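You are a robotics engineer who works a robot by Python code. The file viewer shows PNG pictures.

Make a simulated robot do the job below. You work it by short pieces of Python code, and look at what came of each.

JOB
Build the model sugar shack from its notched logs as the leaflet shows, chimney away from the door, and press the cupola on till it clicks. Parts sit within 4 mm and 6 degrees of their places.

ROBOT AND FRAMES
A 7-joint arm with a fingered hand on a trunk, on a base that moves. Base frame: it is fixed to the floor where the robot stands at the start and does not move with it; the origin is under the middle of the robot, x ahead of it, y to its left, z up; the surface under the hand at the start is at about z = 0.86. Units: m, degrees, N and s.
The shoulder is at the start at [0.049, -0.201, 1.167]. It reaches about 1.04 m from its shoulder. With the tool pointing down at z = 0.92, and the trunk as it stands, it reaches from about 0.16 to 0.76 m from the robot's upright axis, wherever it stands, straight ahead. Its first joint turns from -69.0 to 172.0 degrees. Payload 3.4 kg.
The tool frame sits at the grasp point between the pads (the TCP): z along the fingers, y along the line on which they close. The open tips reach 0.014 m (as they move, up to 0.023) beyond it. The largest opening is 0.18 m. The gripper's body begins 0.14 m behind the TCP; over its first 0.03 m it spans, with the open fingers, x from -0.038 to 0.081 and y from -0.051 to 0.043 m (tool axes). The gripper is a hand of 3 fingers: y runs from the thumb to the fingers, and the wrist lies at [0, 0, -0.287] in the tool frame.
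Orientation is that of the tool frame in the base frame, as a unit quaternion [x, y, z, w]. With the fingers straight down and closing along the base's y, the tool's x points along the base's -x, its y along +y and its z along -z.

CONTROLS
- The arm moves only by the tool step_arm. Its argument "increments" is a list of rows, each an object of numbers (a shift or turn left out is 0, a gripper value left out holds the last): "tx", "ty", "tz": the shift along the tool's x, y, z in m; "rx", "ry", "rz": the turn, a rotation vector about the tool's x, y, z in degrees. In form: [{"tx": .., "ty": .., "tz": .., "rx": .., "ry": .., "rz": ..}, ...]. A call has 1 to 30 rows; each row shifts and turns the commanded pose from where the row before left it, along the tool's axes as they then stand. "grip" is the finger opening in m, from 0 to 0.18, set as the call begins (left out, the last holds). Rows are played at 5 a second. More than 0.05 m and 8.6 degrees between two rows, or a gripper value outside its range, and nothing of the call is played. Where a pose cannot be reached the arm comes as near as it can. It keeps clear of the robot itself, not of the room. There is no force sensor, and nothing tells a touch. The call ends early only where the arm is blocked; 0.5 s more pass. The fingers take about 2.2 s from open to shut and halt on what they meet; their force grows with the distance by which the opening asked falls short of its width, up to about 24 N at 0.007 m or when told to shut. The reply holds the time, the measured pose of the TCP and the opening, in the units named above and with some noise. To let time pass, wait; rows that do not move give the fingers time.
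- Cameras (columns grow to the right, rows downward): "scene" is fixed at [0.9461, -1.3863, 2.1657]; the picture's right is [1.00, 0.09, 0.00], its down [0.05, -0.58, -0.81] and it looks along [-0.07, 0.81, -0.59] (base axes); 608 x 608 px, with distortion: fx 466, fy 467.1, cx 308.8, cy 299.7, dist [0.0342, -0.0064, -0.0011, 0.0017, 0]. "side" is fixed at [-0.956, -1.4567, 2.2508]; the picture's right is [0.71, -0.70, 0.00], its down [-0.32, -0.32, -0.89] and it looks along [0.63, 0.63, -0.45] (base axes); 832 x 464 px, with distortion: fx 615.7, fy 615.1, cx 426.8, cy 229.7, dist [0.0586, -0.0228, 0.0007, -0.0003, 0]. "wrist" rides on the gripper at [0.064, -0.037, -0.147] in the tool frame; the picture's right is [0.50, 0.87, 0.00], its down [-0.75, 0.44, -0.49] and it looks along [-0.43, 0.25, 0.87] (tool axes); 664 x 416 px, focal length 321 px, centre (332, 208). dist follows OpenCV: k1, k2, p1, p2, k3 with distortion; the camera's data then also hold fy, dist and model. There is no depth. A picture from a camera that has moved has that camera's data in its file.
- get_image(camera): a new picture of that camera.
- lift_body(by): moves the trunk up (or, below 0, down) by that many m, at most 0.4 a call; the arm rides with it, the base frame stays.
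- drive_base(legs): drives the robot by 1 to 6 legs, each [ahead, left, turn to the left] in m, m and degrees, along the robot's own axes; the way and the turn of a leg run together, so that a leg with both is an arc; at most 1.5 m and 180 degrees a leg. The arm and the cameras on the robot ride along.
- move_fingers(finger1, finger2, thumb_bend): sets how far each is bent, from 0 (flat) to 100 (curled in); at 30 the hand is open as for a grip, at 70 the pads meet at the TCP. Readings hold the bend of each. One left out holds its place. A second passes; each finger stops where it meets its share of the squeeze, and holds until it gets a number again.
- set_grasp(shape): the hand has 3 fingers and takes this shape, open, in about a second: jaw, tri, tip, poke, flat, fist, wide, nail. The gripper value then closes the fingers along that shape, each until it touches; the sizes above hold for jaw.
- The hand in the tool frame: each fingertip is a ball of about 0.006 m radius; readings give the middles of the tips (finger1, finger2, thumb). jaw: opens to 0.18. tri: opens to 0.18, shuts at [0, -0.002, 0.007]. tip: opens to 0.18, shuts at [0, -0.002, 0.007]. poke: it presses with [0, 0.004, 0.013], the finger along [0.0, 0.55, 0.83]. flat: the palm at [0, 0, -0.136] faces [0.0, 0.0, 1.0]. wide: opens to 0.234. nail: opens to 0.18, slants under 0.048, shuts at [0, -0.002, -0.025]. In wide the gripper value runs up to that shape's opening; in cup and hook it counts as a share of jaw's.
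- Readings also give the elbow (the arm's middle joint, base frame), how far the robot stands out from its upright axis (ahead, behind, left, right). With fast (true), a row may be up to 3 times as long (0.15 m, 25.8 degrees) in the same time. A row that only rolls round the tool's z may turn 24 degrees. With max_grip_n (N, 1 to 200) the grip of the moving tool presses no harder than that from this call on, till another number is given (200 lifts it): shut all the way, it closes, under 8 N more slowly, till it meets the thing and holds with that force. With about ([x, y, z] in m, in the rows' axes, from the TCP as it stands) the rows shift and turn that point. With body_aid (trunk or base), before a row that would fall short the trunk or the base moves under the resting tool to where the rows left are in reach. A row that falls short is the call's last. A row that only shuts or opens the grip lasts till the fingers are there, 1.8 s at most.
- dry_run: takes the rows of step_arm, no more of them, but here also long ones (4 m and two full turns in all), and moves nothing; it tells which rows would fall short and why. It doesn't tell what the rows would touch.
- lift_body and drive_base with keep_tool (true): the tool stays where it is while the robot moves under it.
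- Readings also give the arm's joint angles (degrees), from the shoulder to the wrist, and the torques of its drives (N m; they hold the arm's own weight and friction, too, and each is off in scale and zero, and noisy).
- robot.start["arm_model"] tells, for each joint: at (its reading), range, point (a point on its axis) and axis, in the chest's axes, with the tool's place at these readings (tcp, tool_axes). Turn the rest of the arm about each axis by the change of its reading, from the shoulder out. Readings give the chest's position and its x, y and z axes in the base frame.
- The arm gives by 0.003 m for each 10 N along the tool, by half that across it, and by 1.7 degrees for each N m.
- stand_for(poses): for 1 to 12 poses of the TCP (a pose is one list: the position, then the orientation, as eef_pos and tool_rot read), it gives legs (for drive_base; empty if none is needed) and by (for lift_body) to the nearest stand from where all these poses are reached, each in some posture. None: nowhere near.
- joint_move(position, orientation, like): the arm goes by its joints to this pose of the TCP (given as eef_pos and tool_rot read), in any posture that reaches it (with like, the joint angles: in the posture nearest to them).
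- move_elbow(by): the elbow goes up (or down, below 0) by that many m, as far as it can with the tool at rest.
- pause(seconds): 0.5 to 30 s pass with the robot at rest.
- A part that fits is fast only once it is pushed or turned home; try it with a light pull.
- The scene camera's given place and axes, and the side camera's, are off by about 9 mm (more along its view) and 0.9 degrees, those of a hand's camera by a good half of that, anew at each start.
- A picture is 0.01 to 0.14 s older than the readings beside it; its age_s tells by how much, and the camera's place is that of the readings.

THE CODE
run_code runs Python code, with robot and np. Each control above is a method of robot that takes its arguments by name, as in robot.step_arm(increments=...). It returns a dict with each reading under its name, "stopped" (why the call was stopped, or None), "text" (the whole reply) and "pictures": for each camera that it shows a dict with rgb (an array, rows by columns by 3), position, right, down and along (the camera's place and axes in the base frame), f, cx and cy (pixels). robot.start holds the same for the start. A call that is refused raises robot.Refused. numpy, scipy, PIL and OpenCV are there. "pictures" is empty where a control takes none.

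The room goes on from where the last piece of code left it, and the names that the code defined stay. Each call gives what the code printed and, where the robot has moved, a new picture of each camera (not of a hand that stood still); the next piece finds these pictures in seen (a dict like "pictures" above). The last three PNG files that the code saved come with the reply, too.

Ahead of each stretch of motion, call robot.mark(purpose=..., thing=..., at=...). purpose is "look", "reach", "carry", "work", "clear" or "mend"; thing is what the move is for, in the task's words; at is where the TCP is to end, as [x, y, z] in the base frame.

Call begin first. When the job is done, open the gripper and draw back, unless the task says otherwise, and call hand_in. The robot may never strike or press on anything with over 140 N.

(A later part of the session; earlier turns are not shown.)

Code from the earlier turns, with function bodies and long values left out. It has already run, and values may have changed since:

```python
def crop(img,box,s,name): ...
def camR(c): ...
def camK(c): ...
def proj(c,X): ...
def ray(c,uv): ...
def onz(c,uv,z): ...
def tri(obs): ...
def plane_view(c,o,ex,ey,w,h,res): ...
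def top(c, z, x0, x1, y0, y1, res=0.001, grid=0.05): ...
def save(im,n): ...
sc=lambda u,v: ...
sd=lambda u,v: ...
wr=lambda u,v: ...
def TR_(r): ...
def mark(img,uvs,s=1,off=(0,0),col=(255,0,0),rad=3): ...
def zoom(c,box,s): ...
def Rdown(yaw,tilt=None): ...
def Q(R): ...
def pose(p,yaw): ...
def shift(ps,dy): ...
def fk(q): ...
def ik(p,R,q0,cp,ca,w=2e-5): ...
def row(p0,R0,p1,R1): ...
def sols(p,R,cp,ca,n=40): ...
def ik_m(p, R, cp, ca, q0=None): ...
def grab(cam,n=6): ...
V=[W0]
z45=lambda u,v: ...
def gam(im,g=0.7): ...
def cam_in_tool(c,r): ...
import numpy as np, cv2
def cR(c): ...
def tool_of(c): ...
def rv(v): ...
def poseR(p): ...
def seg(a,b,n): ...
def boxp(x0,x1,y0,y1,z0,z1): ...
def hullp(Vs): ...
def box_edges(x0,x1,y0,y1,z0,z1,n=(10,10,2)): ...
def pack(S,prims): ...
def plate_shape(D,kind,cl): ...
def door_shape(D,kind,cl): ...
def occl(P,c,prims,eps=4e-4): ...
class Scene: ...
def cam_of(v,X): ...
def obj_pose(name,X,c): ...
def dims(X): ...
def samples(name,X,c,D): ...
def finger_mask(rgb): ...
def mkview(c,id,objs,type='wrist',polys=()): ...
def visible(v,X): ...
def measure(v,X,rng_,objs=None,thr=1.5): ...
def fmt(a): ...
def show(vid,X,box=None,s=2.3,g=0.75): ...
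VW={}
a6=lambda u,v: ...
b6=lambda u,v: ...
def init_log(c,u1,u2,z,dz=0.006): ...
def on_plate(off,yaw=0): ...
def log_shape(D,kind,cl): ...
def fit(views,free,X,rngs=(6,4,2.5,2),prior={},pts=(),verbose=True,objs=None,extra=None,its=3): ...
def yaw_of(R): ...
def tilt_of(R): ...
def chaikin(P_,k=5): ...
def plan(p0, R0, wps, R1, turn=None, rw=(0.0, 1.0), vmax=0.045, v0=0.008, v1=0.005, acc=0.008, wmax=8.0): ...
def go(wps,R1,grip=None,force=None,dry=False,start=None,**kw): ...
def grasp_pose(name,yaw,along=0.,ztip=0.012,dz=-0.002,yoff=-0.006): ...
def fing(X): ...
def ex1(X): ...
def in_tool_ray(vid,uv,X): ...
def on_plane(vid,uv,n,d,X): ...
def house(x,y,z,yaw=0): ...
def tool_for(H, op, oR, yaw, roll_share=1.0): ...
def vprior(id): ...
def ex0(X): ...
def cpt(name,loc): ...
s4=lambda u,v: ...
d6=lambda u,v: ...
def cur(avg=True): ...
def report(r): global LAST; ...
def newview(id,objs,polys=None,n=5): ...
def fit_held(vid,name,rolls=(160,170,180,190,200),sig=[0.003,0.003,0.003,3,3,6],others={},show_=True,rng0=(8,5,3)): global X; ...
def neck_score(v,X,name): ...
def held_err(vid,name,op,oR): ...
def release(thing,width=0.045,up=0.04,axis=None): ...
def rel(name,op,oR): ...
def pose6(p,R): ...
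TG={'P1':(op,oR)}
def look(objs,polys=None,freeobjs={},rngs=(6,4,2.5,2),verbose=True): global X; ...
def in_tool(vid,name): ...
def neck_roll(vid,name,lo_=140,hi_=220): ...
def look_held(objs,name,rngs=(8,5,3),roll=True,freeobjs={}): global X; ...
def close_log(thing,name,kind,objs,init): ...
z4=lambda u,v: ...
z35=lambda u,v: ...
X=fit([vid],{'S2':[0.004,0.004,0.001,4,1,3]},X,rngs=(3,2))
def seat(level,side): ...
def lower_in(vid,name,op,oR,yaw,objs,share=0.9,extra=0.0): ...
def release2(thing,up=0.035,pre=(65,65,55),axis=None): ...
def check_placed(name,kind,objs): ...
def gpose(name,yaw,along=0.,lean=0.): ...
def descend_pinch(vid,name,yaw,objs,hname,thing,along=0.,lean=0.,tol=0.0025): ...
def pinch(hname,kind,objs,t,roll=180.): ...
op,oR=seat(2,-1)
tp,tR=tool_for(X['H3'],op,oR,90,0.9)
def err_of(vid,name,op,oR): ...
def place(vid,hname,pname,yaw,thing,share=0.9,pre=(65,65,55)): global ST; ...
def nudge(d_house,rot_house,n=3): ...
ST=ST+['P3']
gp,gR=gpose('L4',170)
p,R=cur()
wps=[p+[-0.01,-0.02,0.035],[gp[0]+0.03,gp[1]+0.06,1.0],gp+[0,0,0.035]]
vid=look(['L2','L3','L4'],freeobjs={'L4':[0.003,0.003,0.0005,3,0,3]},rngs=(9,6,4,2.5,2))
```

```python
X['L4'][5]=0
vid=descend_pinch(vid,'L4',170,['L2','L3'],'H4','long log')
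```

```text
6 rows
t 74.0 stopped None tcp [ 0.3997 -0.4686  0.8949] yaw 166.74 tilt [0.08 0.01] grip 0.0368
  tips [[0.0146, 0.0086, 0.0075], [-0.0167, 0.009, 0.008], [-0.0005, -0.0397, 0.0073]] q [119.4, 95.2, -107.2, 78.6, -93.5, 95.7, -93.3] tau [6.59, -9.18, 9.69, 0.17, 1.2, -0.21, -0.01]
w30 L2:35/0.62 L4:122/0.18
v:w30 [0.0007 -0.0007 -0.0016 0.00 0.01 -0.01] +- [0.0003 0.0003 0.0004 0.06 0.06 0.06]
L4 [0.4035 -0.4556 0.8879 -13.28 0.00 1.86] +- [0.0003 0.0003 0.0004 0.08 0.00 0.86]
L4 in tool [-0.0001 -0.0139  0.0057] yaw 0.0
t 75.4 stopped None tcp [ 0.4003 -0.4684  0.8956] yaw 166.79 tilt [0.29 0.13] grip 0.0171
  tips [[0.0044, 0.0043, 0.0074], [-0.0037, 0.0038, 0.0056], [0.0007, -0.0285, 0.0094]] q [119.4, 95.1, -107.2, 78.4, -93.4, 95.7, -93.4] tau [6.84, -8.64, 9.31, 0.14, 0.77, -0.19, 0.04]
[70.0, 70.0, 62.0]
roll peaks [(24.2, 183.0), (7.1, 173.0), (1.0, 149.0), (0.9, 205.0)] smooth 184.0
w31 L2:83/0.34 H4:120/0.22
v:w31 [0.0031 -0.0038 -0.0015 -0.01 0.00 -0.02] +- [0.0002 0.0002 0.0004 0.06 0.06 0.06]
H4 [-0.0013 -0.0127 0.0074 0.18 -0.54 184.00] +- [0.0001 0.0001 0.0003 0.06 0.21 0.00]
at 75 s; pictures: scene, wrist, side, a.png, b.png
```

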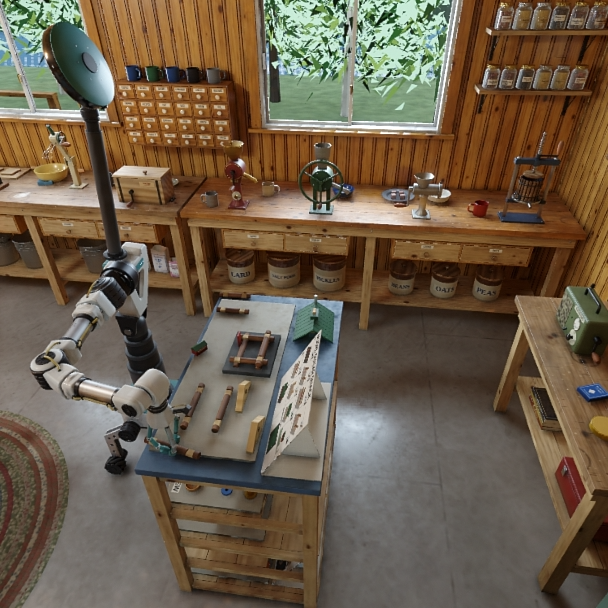

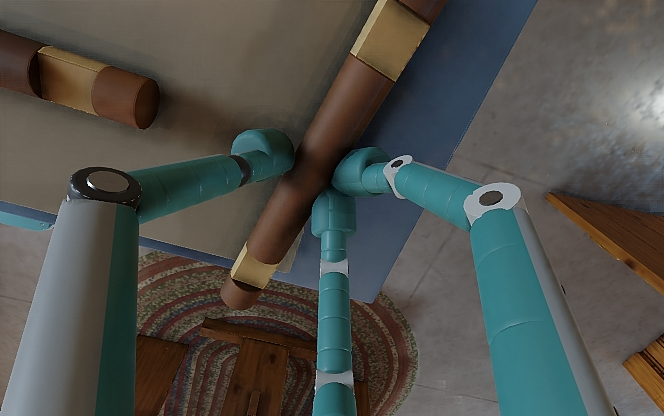

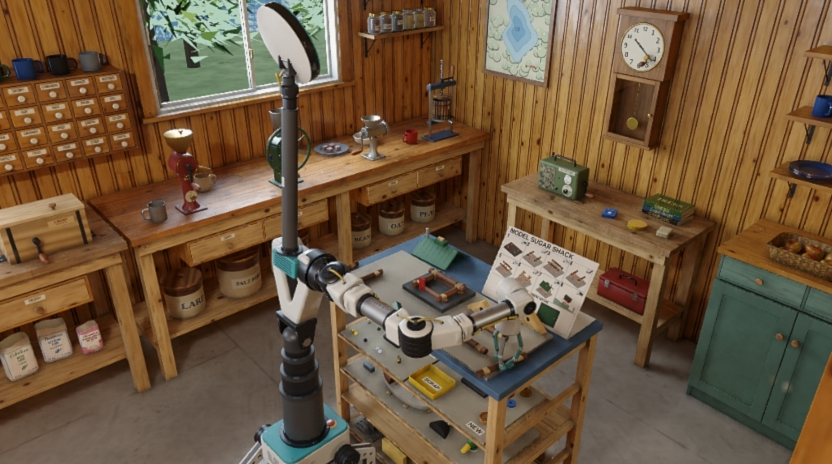

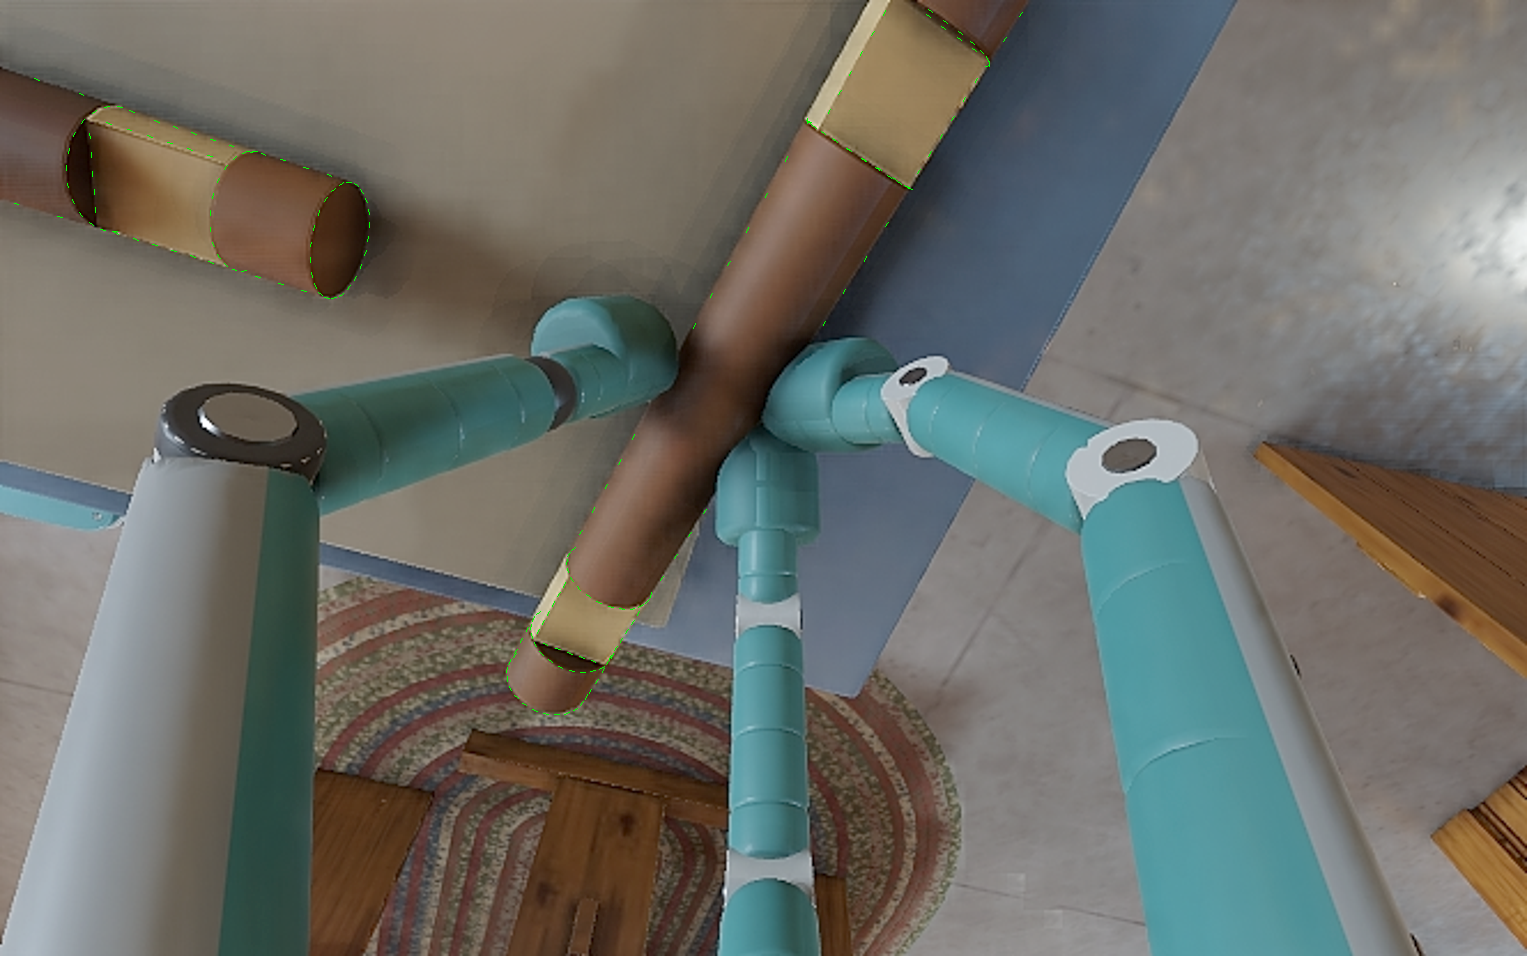

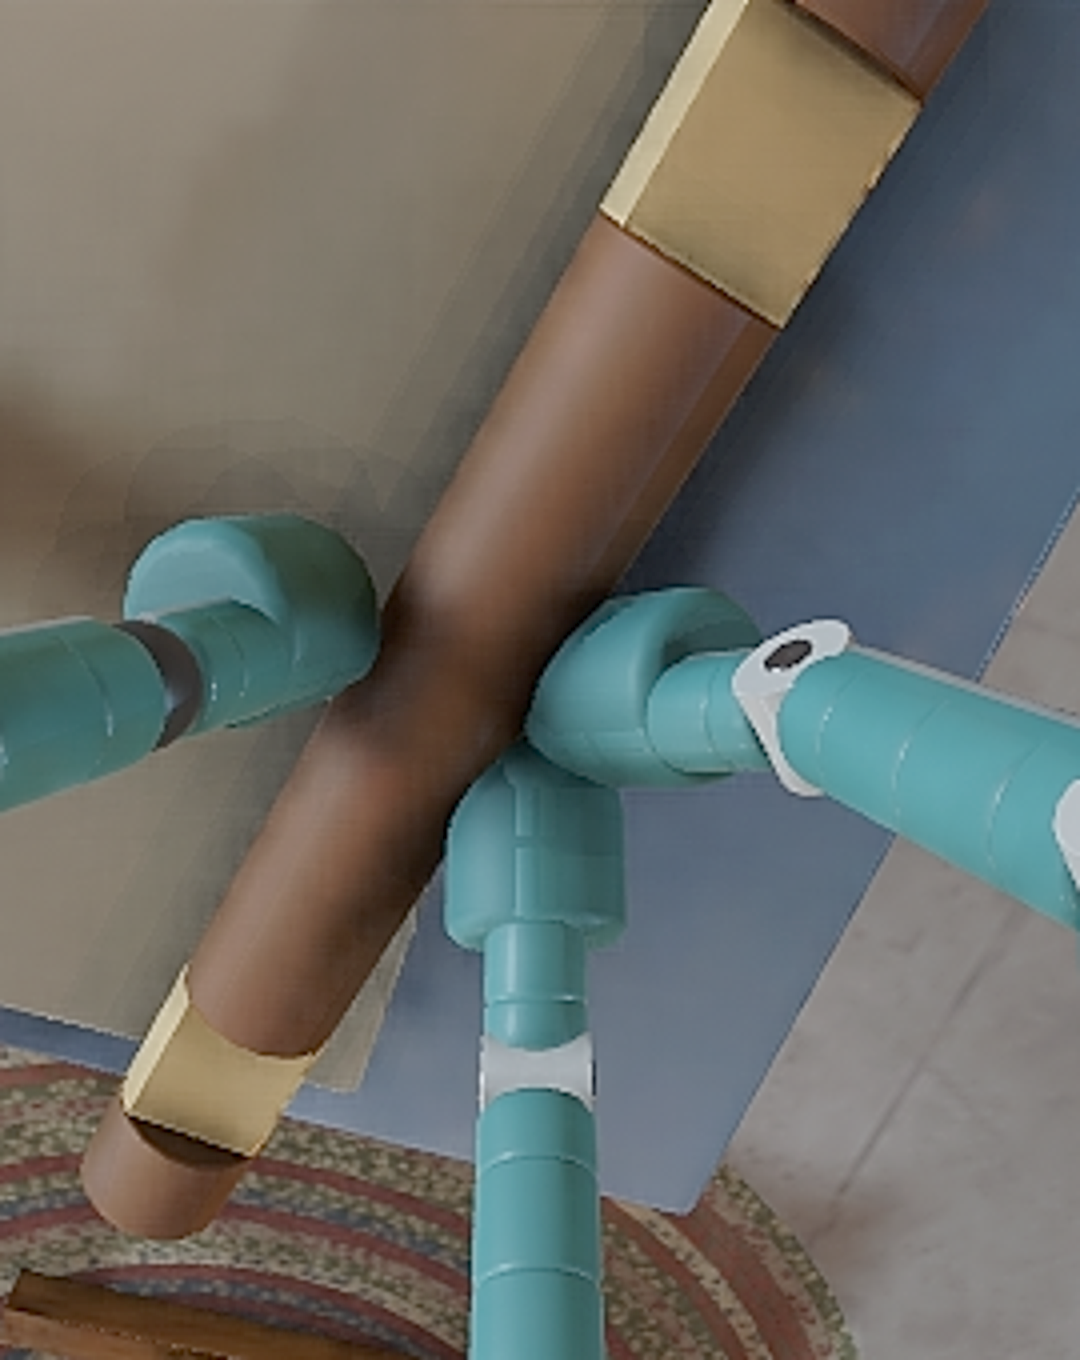

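```python
op,oR=seat(2,1); TG['P4']=(op,oR)
tp,tR=tool_for(X['H4'],op,oR,270,0.9); print(op,tp,yaw_of(tR),tilt_of(tR))
p,R=cur()
robot.mark(purpose='carry',thing='long log',at=tp.tolist())
r=go([p+[0,0,0.022]],R,v0=0.003,v1=0.008,acc=0.002)
vid=look_held(['L2','L3'],'H4'); save(show(vid,X),'a.png')
```

```text
[0.53208615 0.02277251 0.92129941] [0.54435904 0.023679   0.92952792] -91.40404975537379 [ 0.44 -3.61]
4 rows
t 76.7 stopped None tcp [ 0.4003 -0.4682  0.9166] yaw 166.73 tilt [0.18 0.07] grip 0.016
  tips [[0.0051, 0.0034, 0.0078], [-0.0044, 0.0029, 0.0057], [0.0001, -0.0275, 0.0082]] q [120.0, 94.7, -104.8, 78.2, -94.0, 98.7, -93.4] tau [7.99, -9.45, 10.36, 0.38, 1.06, -0.07, 0.13]
roll peaks [(30.7, 184.0), (6.0, 173.0), (4.0, 169.0), (1.0, 208.0)] smooth 185.0
w32 L2:61/0.63 H4:117/0.21
v:w32 [0.0034 -0.0020 -0.0023 -0.02 -0.00 -0.03] +- [0.0003 0.0005 0.0007 0.06 0.06 0.06]
H4 [-0.0013 -0.0124 0.0072 0.25 -0.03 185.00] +- [0.0001 0.0001 0.0003 0.06 0.23 0.00]
at 77 s; pictures: scene, wrist, side, a.png
```

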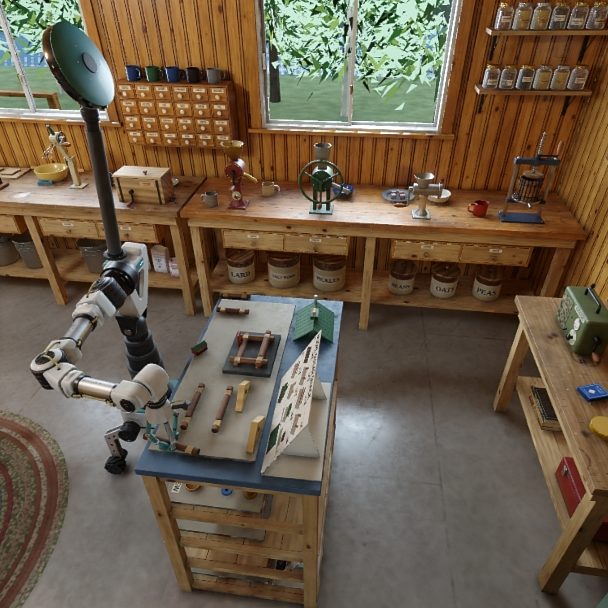

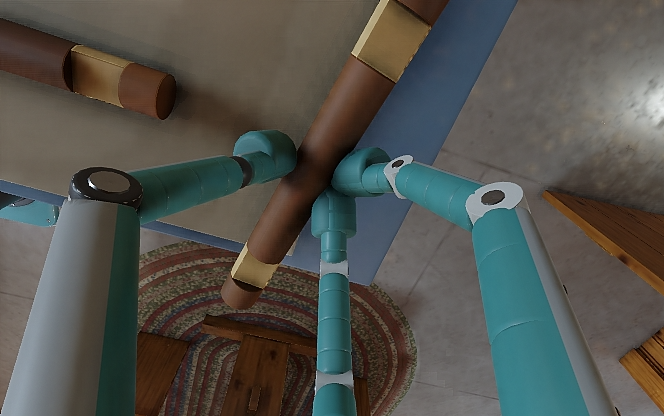

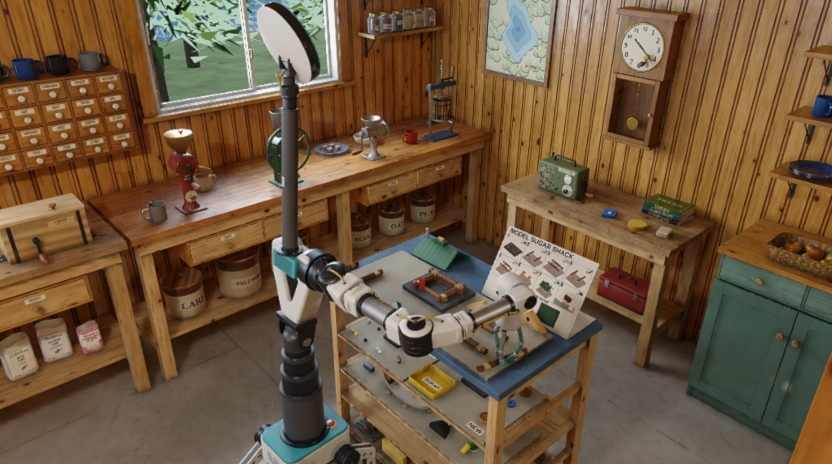

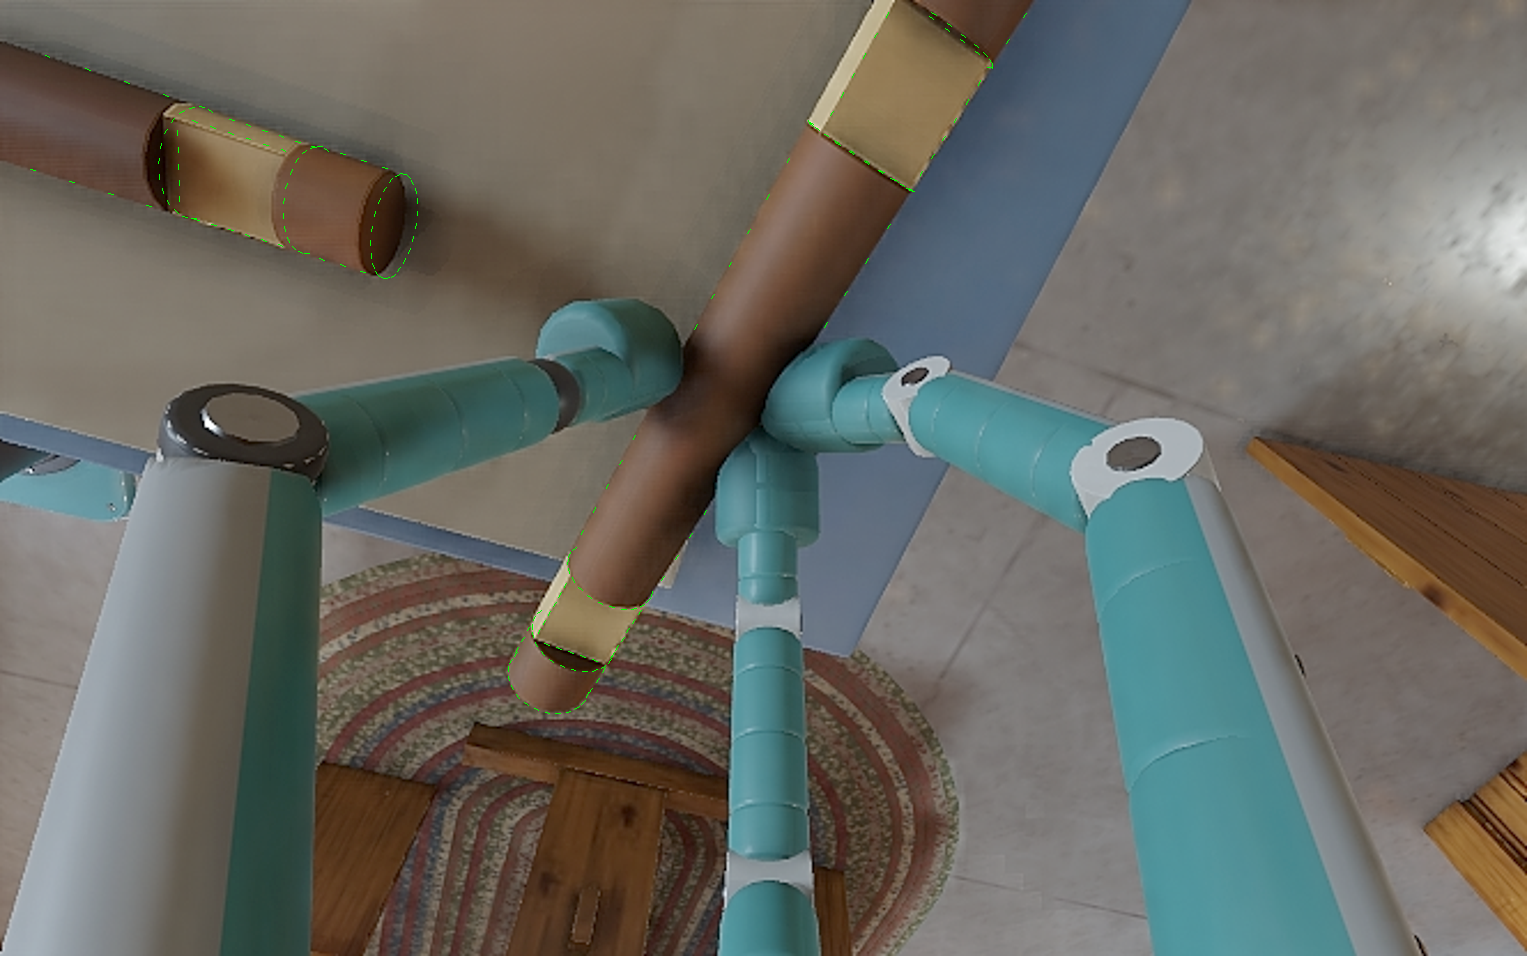

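```python
X['H4'][5]=184
tp,tR=tool_for(X['H4'],op,oR,270,0.9); p,R=cur(); Rh=poseR(X['plate']); inb=Rh@[0,-0.005,0]
wps=[p+[0,0.0,0.04],[p[0]+0.02,p[1]+0.08,1.01],[tp[0]+0.0,tp[1]-0.06,1.02],tp+inb*1.5+[0,0,0.065],tp+inb+[0,0,0.03]]
r=go(wps,tR,rw=(0.08,0.8),v0=0.008,v1=0.005,acc=0.005)
vid=look_held(ST,'H4',roll=False); neck_roll(vid,'H4'); held_err(vid,'H4',op,oR)
save(show(vid,X),'a.png')
```

```text
24 rows
t 82.0 stopped None tcp [0.5475 0.0241 0.9576] yaw -91.15 tilt [-0.13 -3.81] grip 0.0153
  tips [[0.0049, 0.0023, 0.0068], [-0.0041, 0.0026, 0.0056], [0.0001, -0.0275, 0.0082]] q [112.9, 46.7, -100.9, 98.2, -81.3, 87.9, -128.5] tau [20.39, -1.71, 10.41, -1.56, 1.06, -0.18, 0.0]
w33 F:17/0.11 B:19/0.22 plate:38/0.28 door:38/0.28 P1:68/0.14 P2:66/0.19 P3:112/0.23 H4:112/0.31
v:w33 [0.0011 0.0010 0.0006 0.01 -0.02 0.01] +- [0.0001 0.0001 0.0001 0.04 0.05 0.03]
H4 [-0.0013 -0.0128 0.0084 0.08 -0.05 184.00] +- [0.0001 0.0001 0.0004 0.08 0.26 0.00]
roll peaks [(8.4, 174.0), (8.2, 170.0), (7.5, 168.0), (4.5, 184.0)] smooth 171.0
off (house along, across, up) mm [ 1.6 -4.6 27. ] rot (own x,y,z) deg [0.2 0.1 0.4]
at 82 s; pictures: scene, wrist, side, a.png
```

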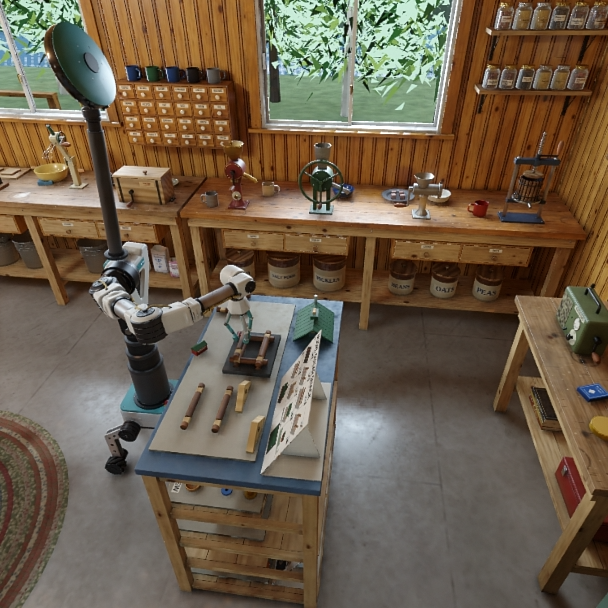

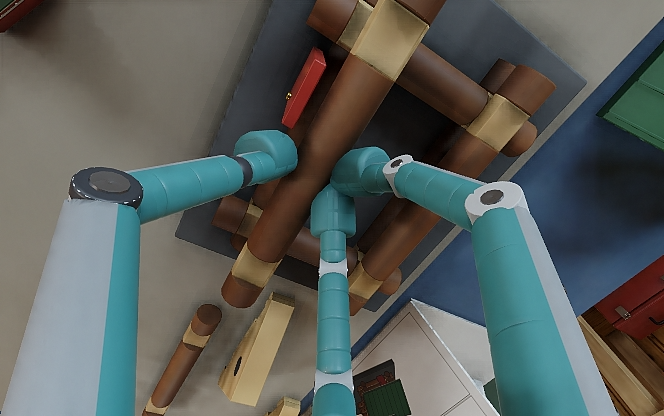

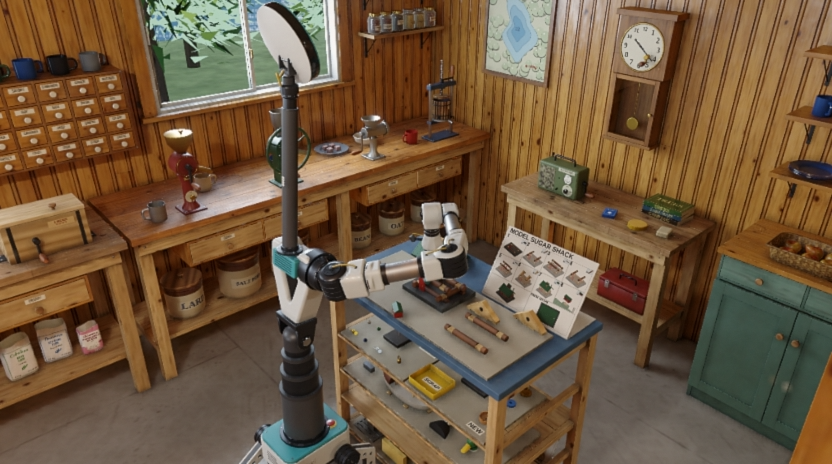

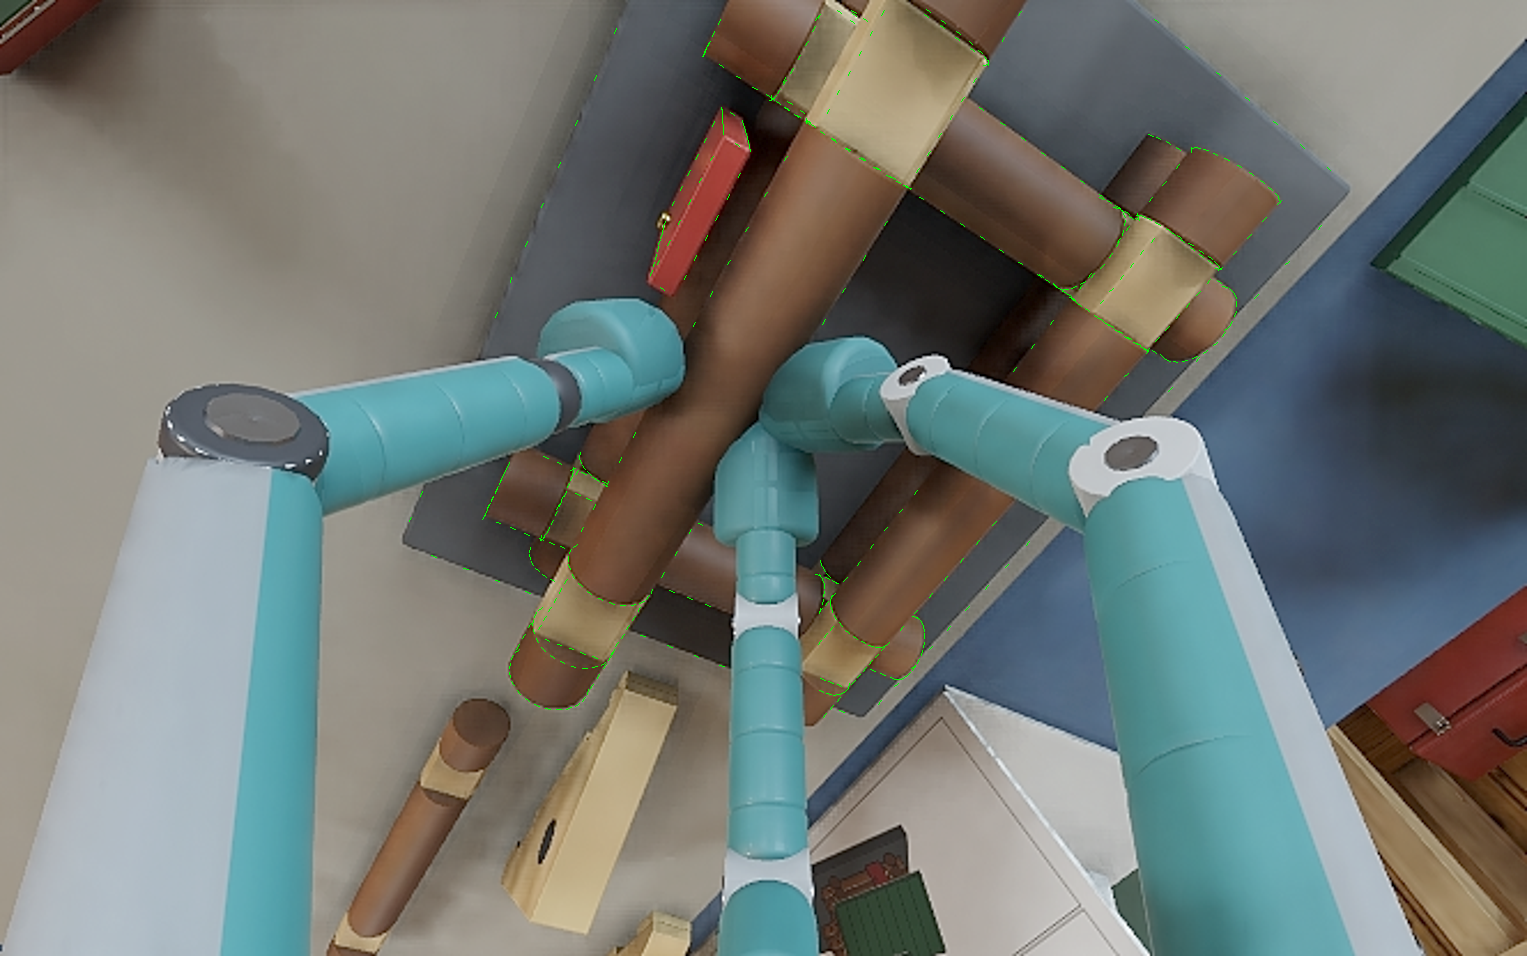

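```python
def lower_in(vid,name,op,oR,yaw,objs,share=0.9,extra=0.0):
    cp,cRr=held_err(vid,name,op,oR)
    tp,tR=tool_for(X[name],op,oR,yaw,share); h=cp[2]-tp[2]
    r=go([tp+[0,0,h*0.8],tp+[0,0,h*0.55],tp-[0,0,extra]],tR,start=(cp,cRr),rw=(0,0.35),vmax=0.005,v0=0.004,v1=0.002,acc=0.001)
    vid=look_held(objs,name,rngs=(5,3),roll=False); held_err(vid,name,op,oR); return vid
op=op+Rh@[0,-0.0005,0]; TG['P4']=(op,oR)
vid=place(vid,'H4','P4',270,'long log')
```

```text
off (house along, across, up) mm [ 1.6 -4.1 27. ] rot (own x,y,z) deg [0.2 0.1 0.4]
7 rows
t 83.8 stopped None tcp [0.5427 0.0219 0.931 ] yaw -91.53 tilt [-0.02 -3.64] grip 0.0153
  tips [[0.0049, 0.0023, 0.0068], [-0.0041, 0.0026, 0.0056], [0.0001, -0.0275, 0.0082]] q [110.6, 47.6, -101.5, 99.8, -83.3, 85.8, -127.2] tau [18.92, -2.31, 9.39, -1.3, 0.95, -0.09, 0.05]
w34 F:8/0.49 B:18/0.37 plate:35/0.38 door:40/0.27 P1:63/0.24 P2:79/0.29 P3:126/0.24 H4:107/0.39
v:w34 [0.0024 0.0007 -0.0005 0.05 -0.03 0.01] +- [0.0000 0.0000 0.0001 0.04 0.05 0.03]
H4 [-0.0010 -0.0126 0.0089 0.22 -0.82 184.00] +- [0.0001 0.0001 0.0004 0.08 0.26 0.00]
off (house along, across, up) mm [-0.6  0.3 -0.4] rot (own x,y,z) deg [ 0.3  0.7 -0.2]
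t 86.1 stopped None tcp [0.5403 0.0218 0.966 ] yaw -91.61 tilt [-0.01 -3.84] grip 0.0369
  tips [[0.0156, 0.0101, 0.0074], [-0.0151, 0.0091, 0.0074], [0.0002, -0.0405, 0.0071]] q [114.0, 47.5, -100.9, 99.4, -80.6, 88.6, -127.6] tau [20.49, -2.73, 9.81, -1.65, 1.17, -0.02, 0.0]
w35 F:7/0.55 B:18/0.25 plate:37/0.17 door:41/0.35 P1:61/0.20 P2:64/0.34 P3:123/0.23 P4:105/0.25
v:w35 [0.0017 -0.0001 -0.0001 0.02 -0.02 0.03] +- [0.0001 0.0001 0.0001 0.04 0.05 0.03]
P4 [0.5322 0.0220 0.9205 88.39 0.16 -0.38] +- [0.0002 0.0001 0.0005 0.11 0.37 1.50]
P4 off mm [-0.8  0.4 -0.8] rot deg [-0.4  0.2  0. ]
at 86 s; pictures: scene, wrist, side, a.png, b.png
```

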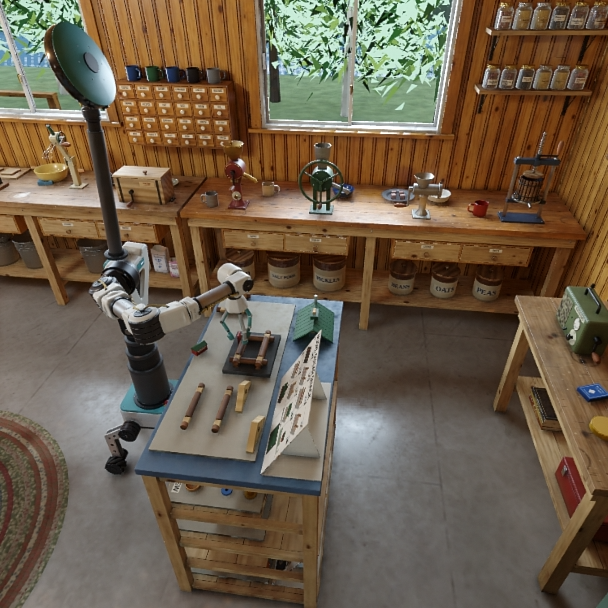

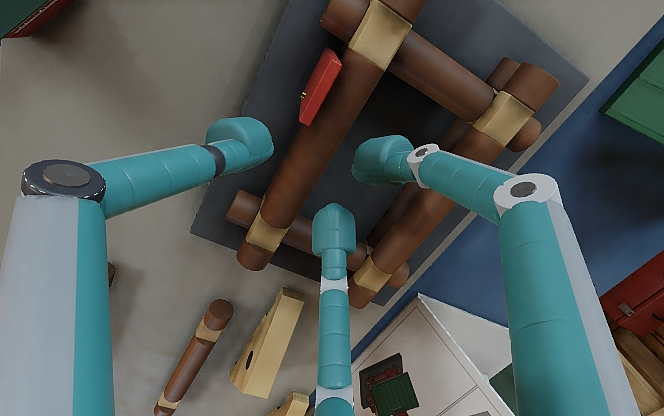

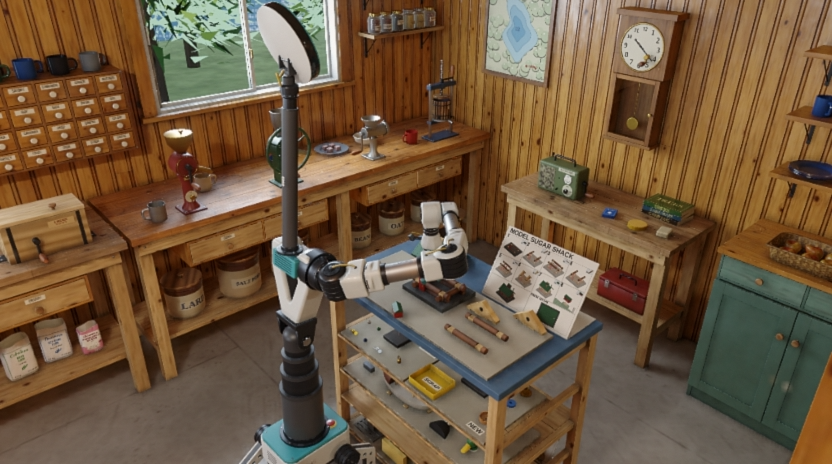

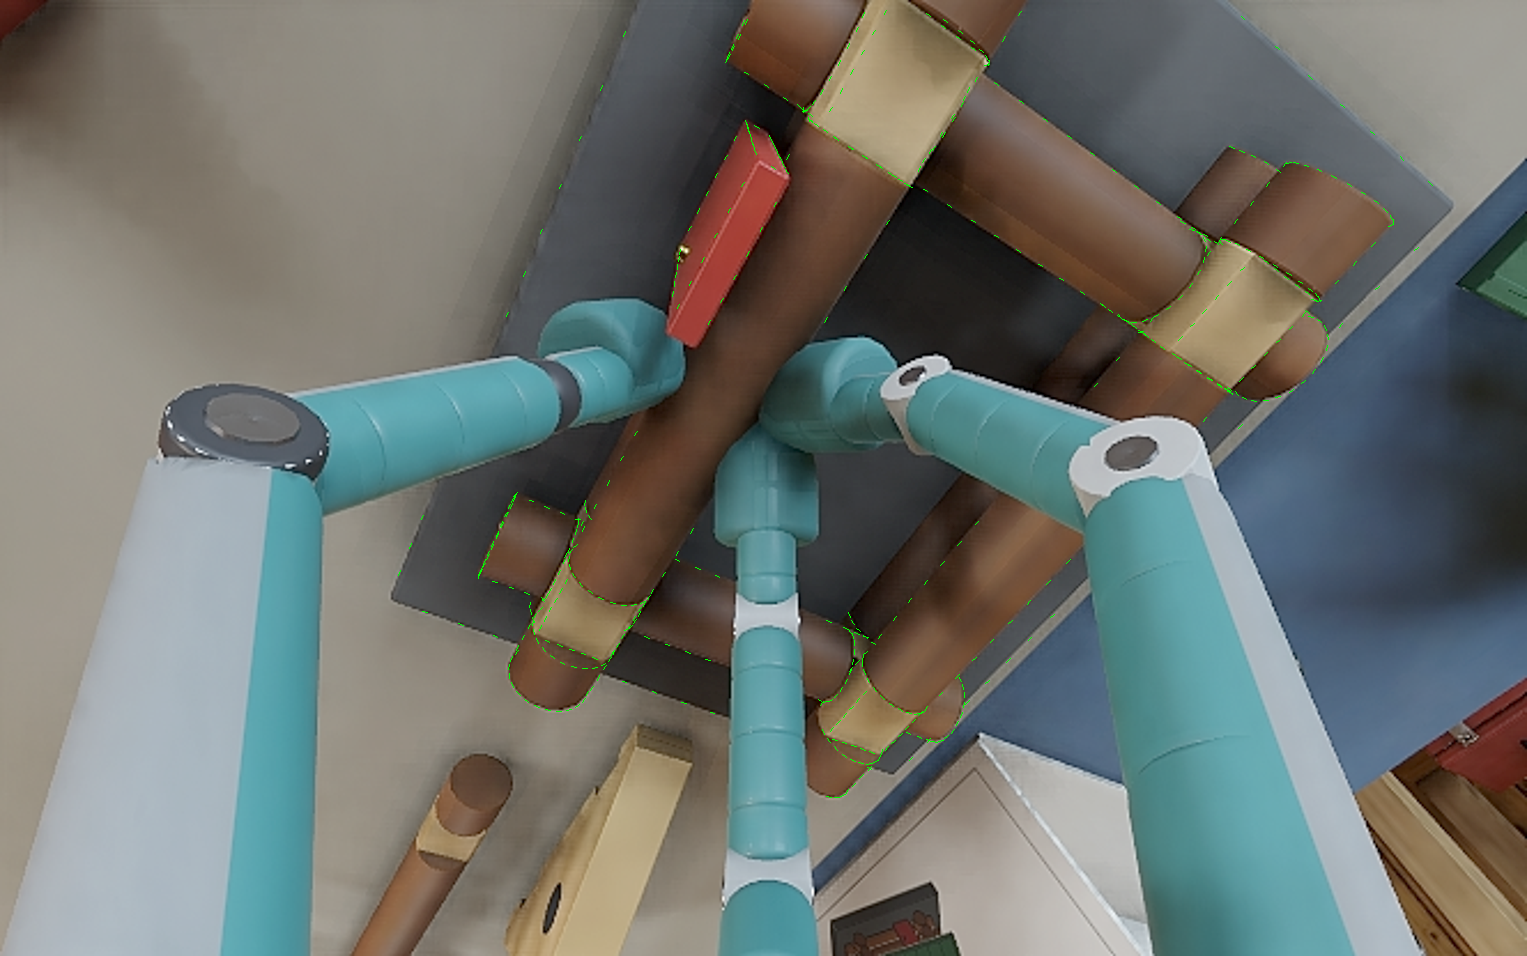

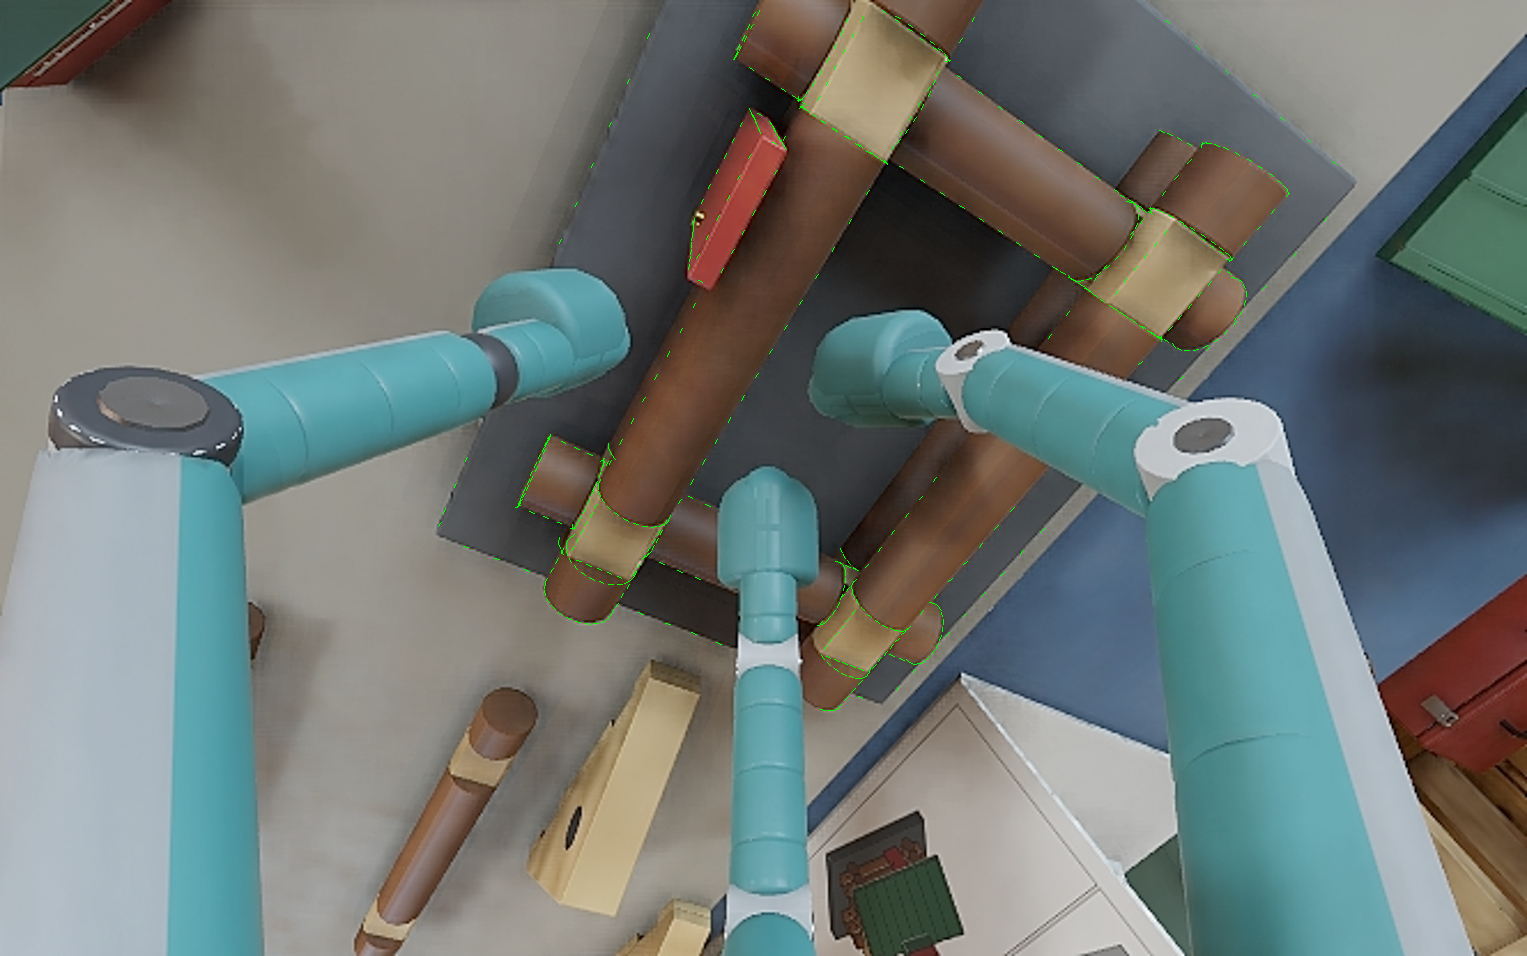

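```python
PITCH=0.012
c2=cam_of(VW['w2'],X); c3=cam_of(VW['w3'],X); c14=cam_of(VW['w14'],X); cs_=cam_of(VW['s1'],X); c17=cam_of(VW['w17'],X)
print('mat corner',tri([(c2,b6(760,1058)),(c3,wr(668,914)),(c14,wr(1473,420))]))
print('mat edge',onz(c14,[wr(866,955),wr(1232,635)],0.876))
print('table left edge w14',onz(c14,[wr(1020,955),wr(1197,818)],0.8645))
print('table left edge w2',onz(c2,[wr(195,668),wr(398,742)],0.8645))
print('table left edge w3',onz(c3,[wr(278,864),wr(368,893)],0.8645))
print('table front edge',onz(c2,[wr(668,795),wr(900,497)],0.8645))
S4v=X['S4'].copy()
for v_ in ('w2','w3','w14','w17'):
    print(v_,end=' '); neck_roll(v_,'S4',20,100)
save(show('w3',X,(140,360,320,416),8),'a.png'); save(gam(zoom(V[2],(165,295,305,375),10)),'b.png'); save(gam(zoom(VW['w17']['c'],(480,180,664,380),6)),'c.png')
```

```text
mat corner (array([0.34650213, 0.39873351, 0.87589   ]), [array([ 0.1, -0. ]), array([-0.2,  0.1]), array([-0. , -0.3])])
mat edge [[0.61243276 0.39281932 0.876     ]
 [0.42360522 0.397773   0.876     ]]
table left edge w14 [[0.59926504 0.46260923 0.8645    ]
 [0.49743373 0.46377863 0.8645    ]]
table left edge w2 [[0.59412726 0.46223507 0.8645    ]
 [0.48320104 0.4638061  0.8645    ]]
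table left edge w3 [[0.52951866 0.46033541 0.8645    ]
 [0.48489117 0.46603235 0.8645    ]]
table front edge [[0.32862294 0.42704747 0.8645    ]
 [0.32890425 0.18461136 0.8645    ]]
w2 roll peaks [(24.0, 51.0), (18.8, 30.0), (2.2, 69.0), (1.8, 81.0)] smooth 31.0
w3 roll peaks [(12.7, 32.0), (9.3, 64.0), (7.5, 61.0), (3.7, 54.0)] smooth 32.0
w14 roll peaks [(9.9, 34.0), (6.2, 55.0), (0.6, 92.0), (0.5, 98.0)] smooth 35.0
w17 roll peaks [(4.9, 34.0), (4.1, 52.0), (1.2, 24.0)] smooth 37.0
at 86 s; pictures: a.png, b.png, c.png
```

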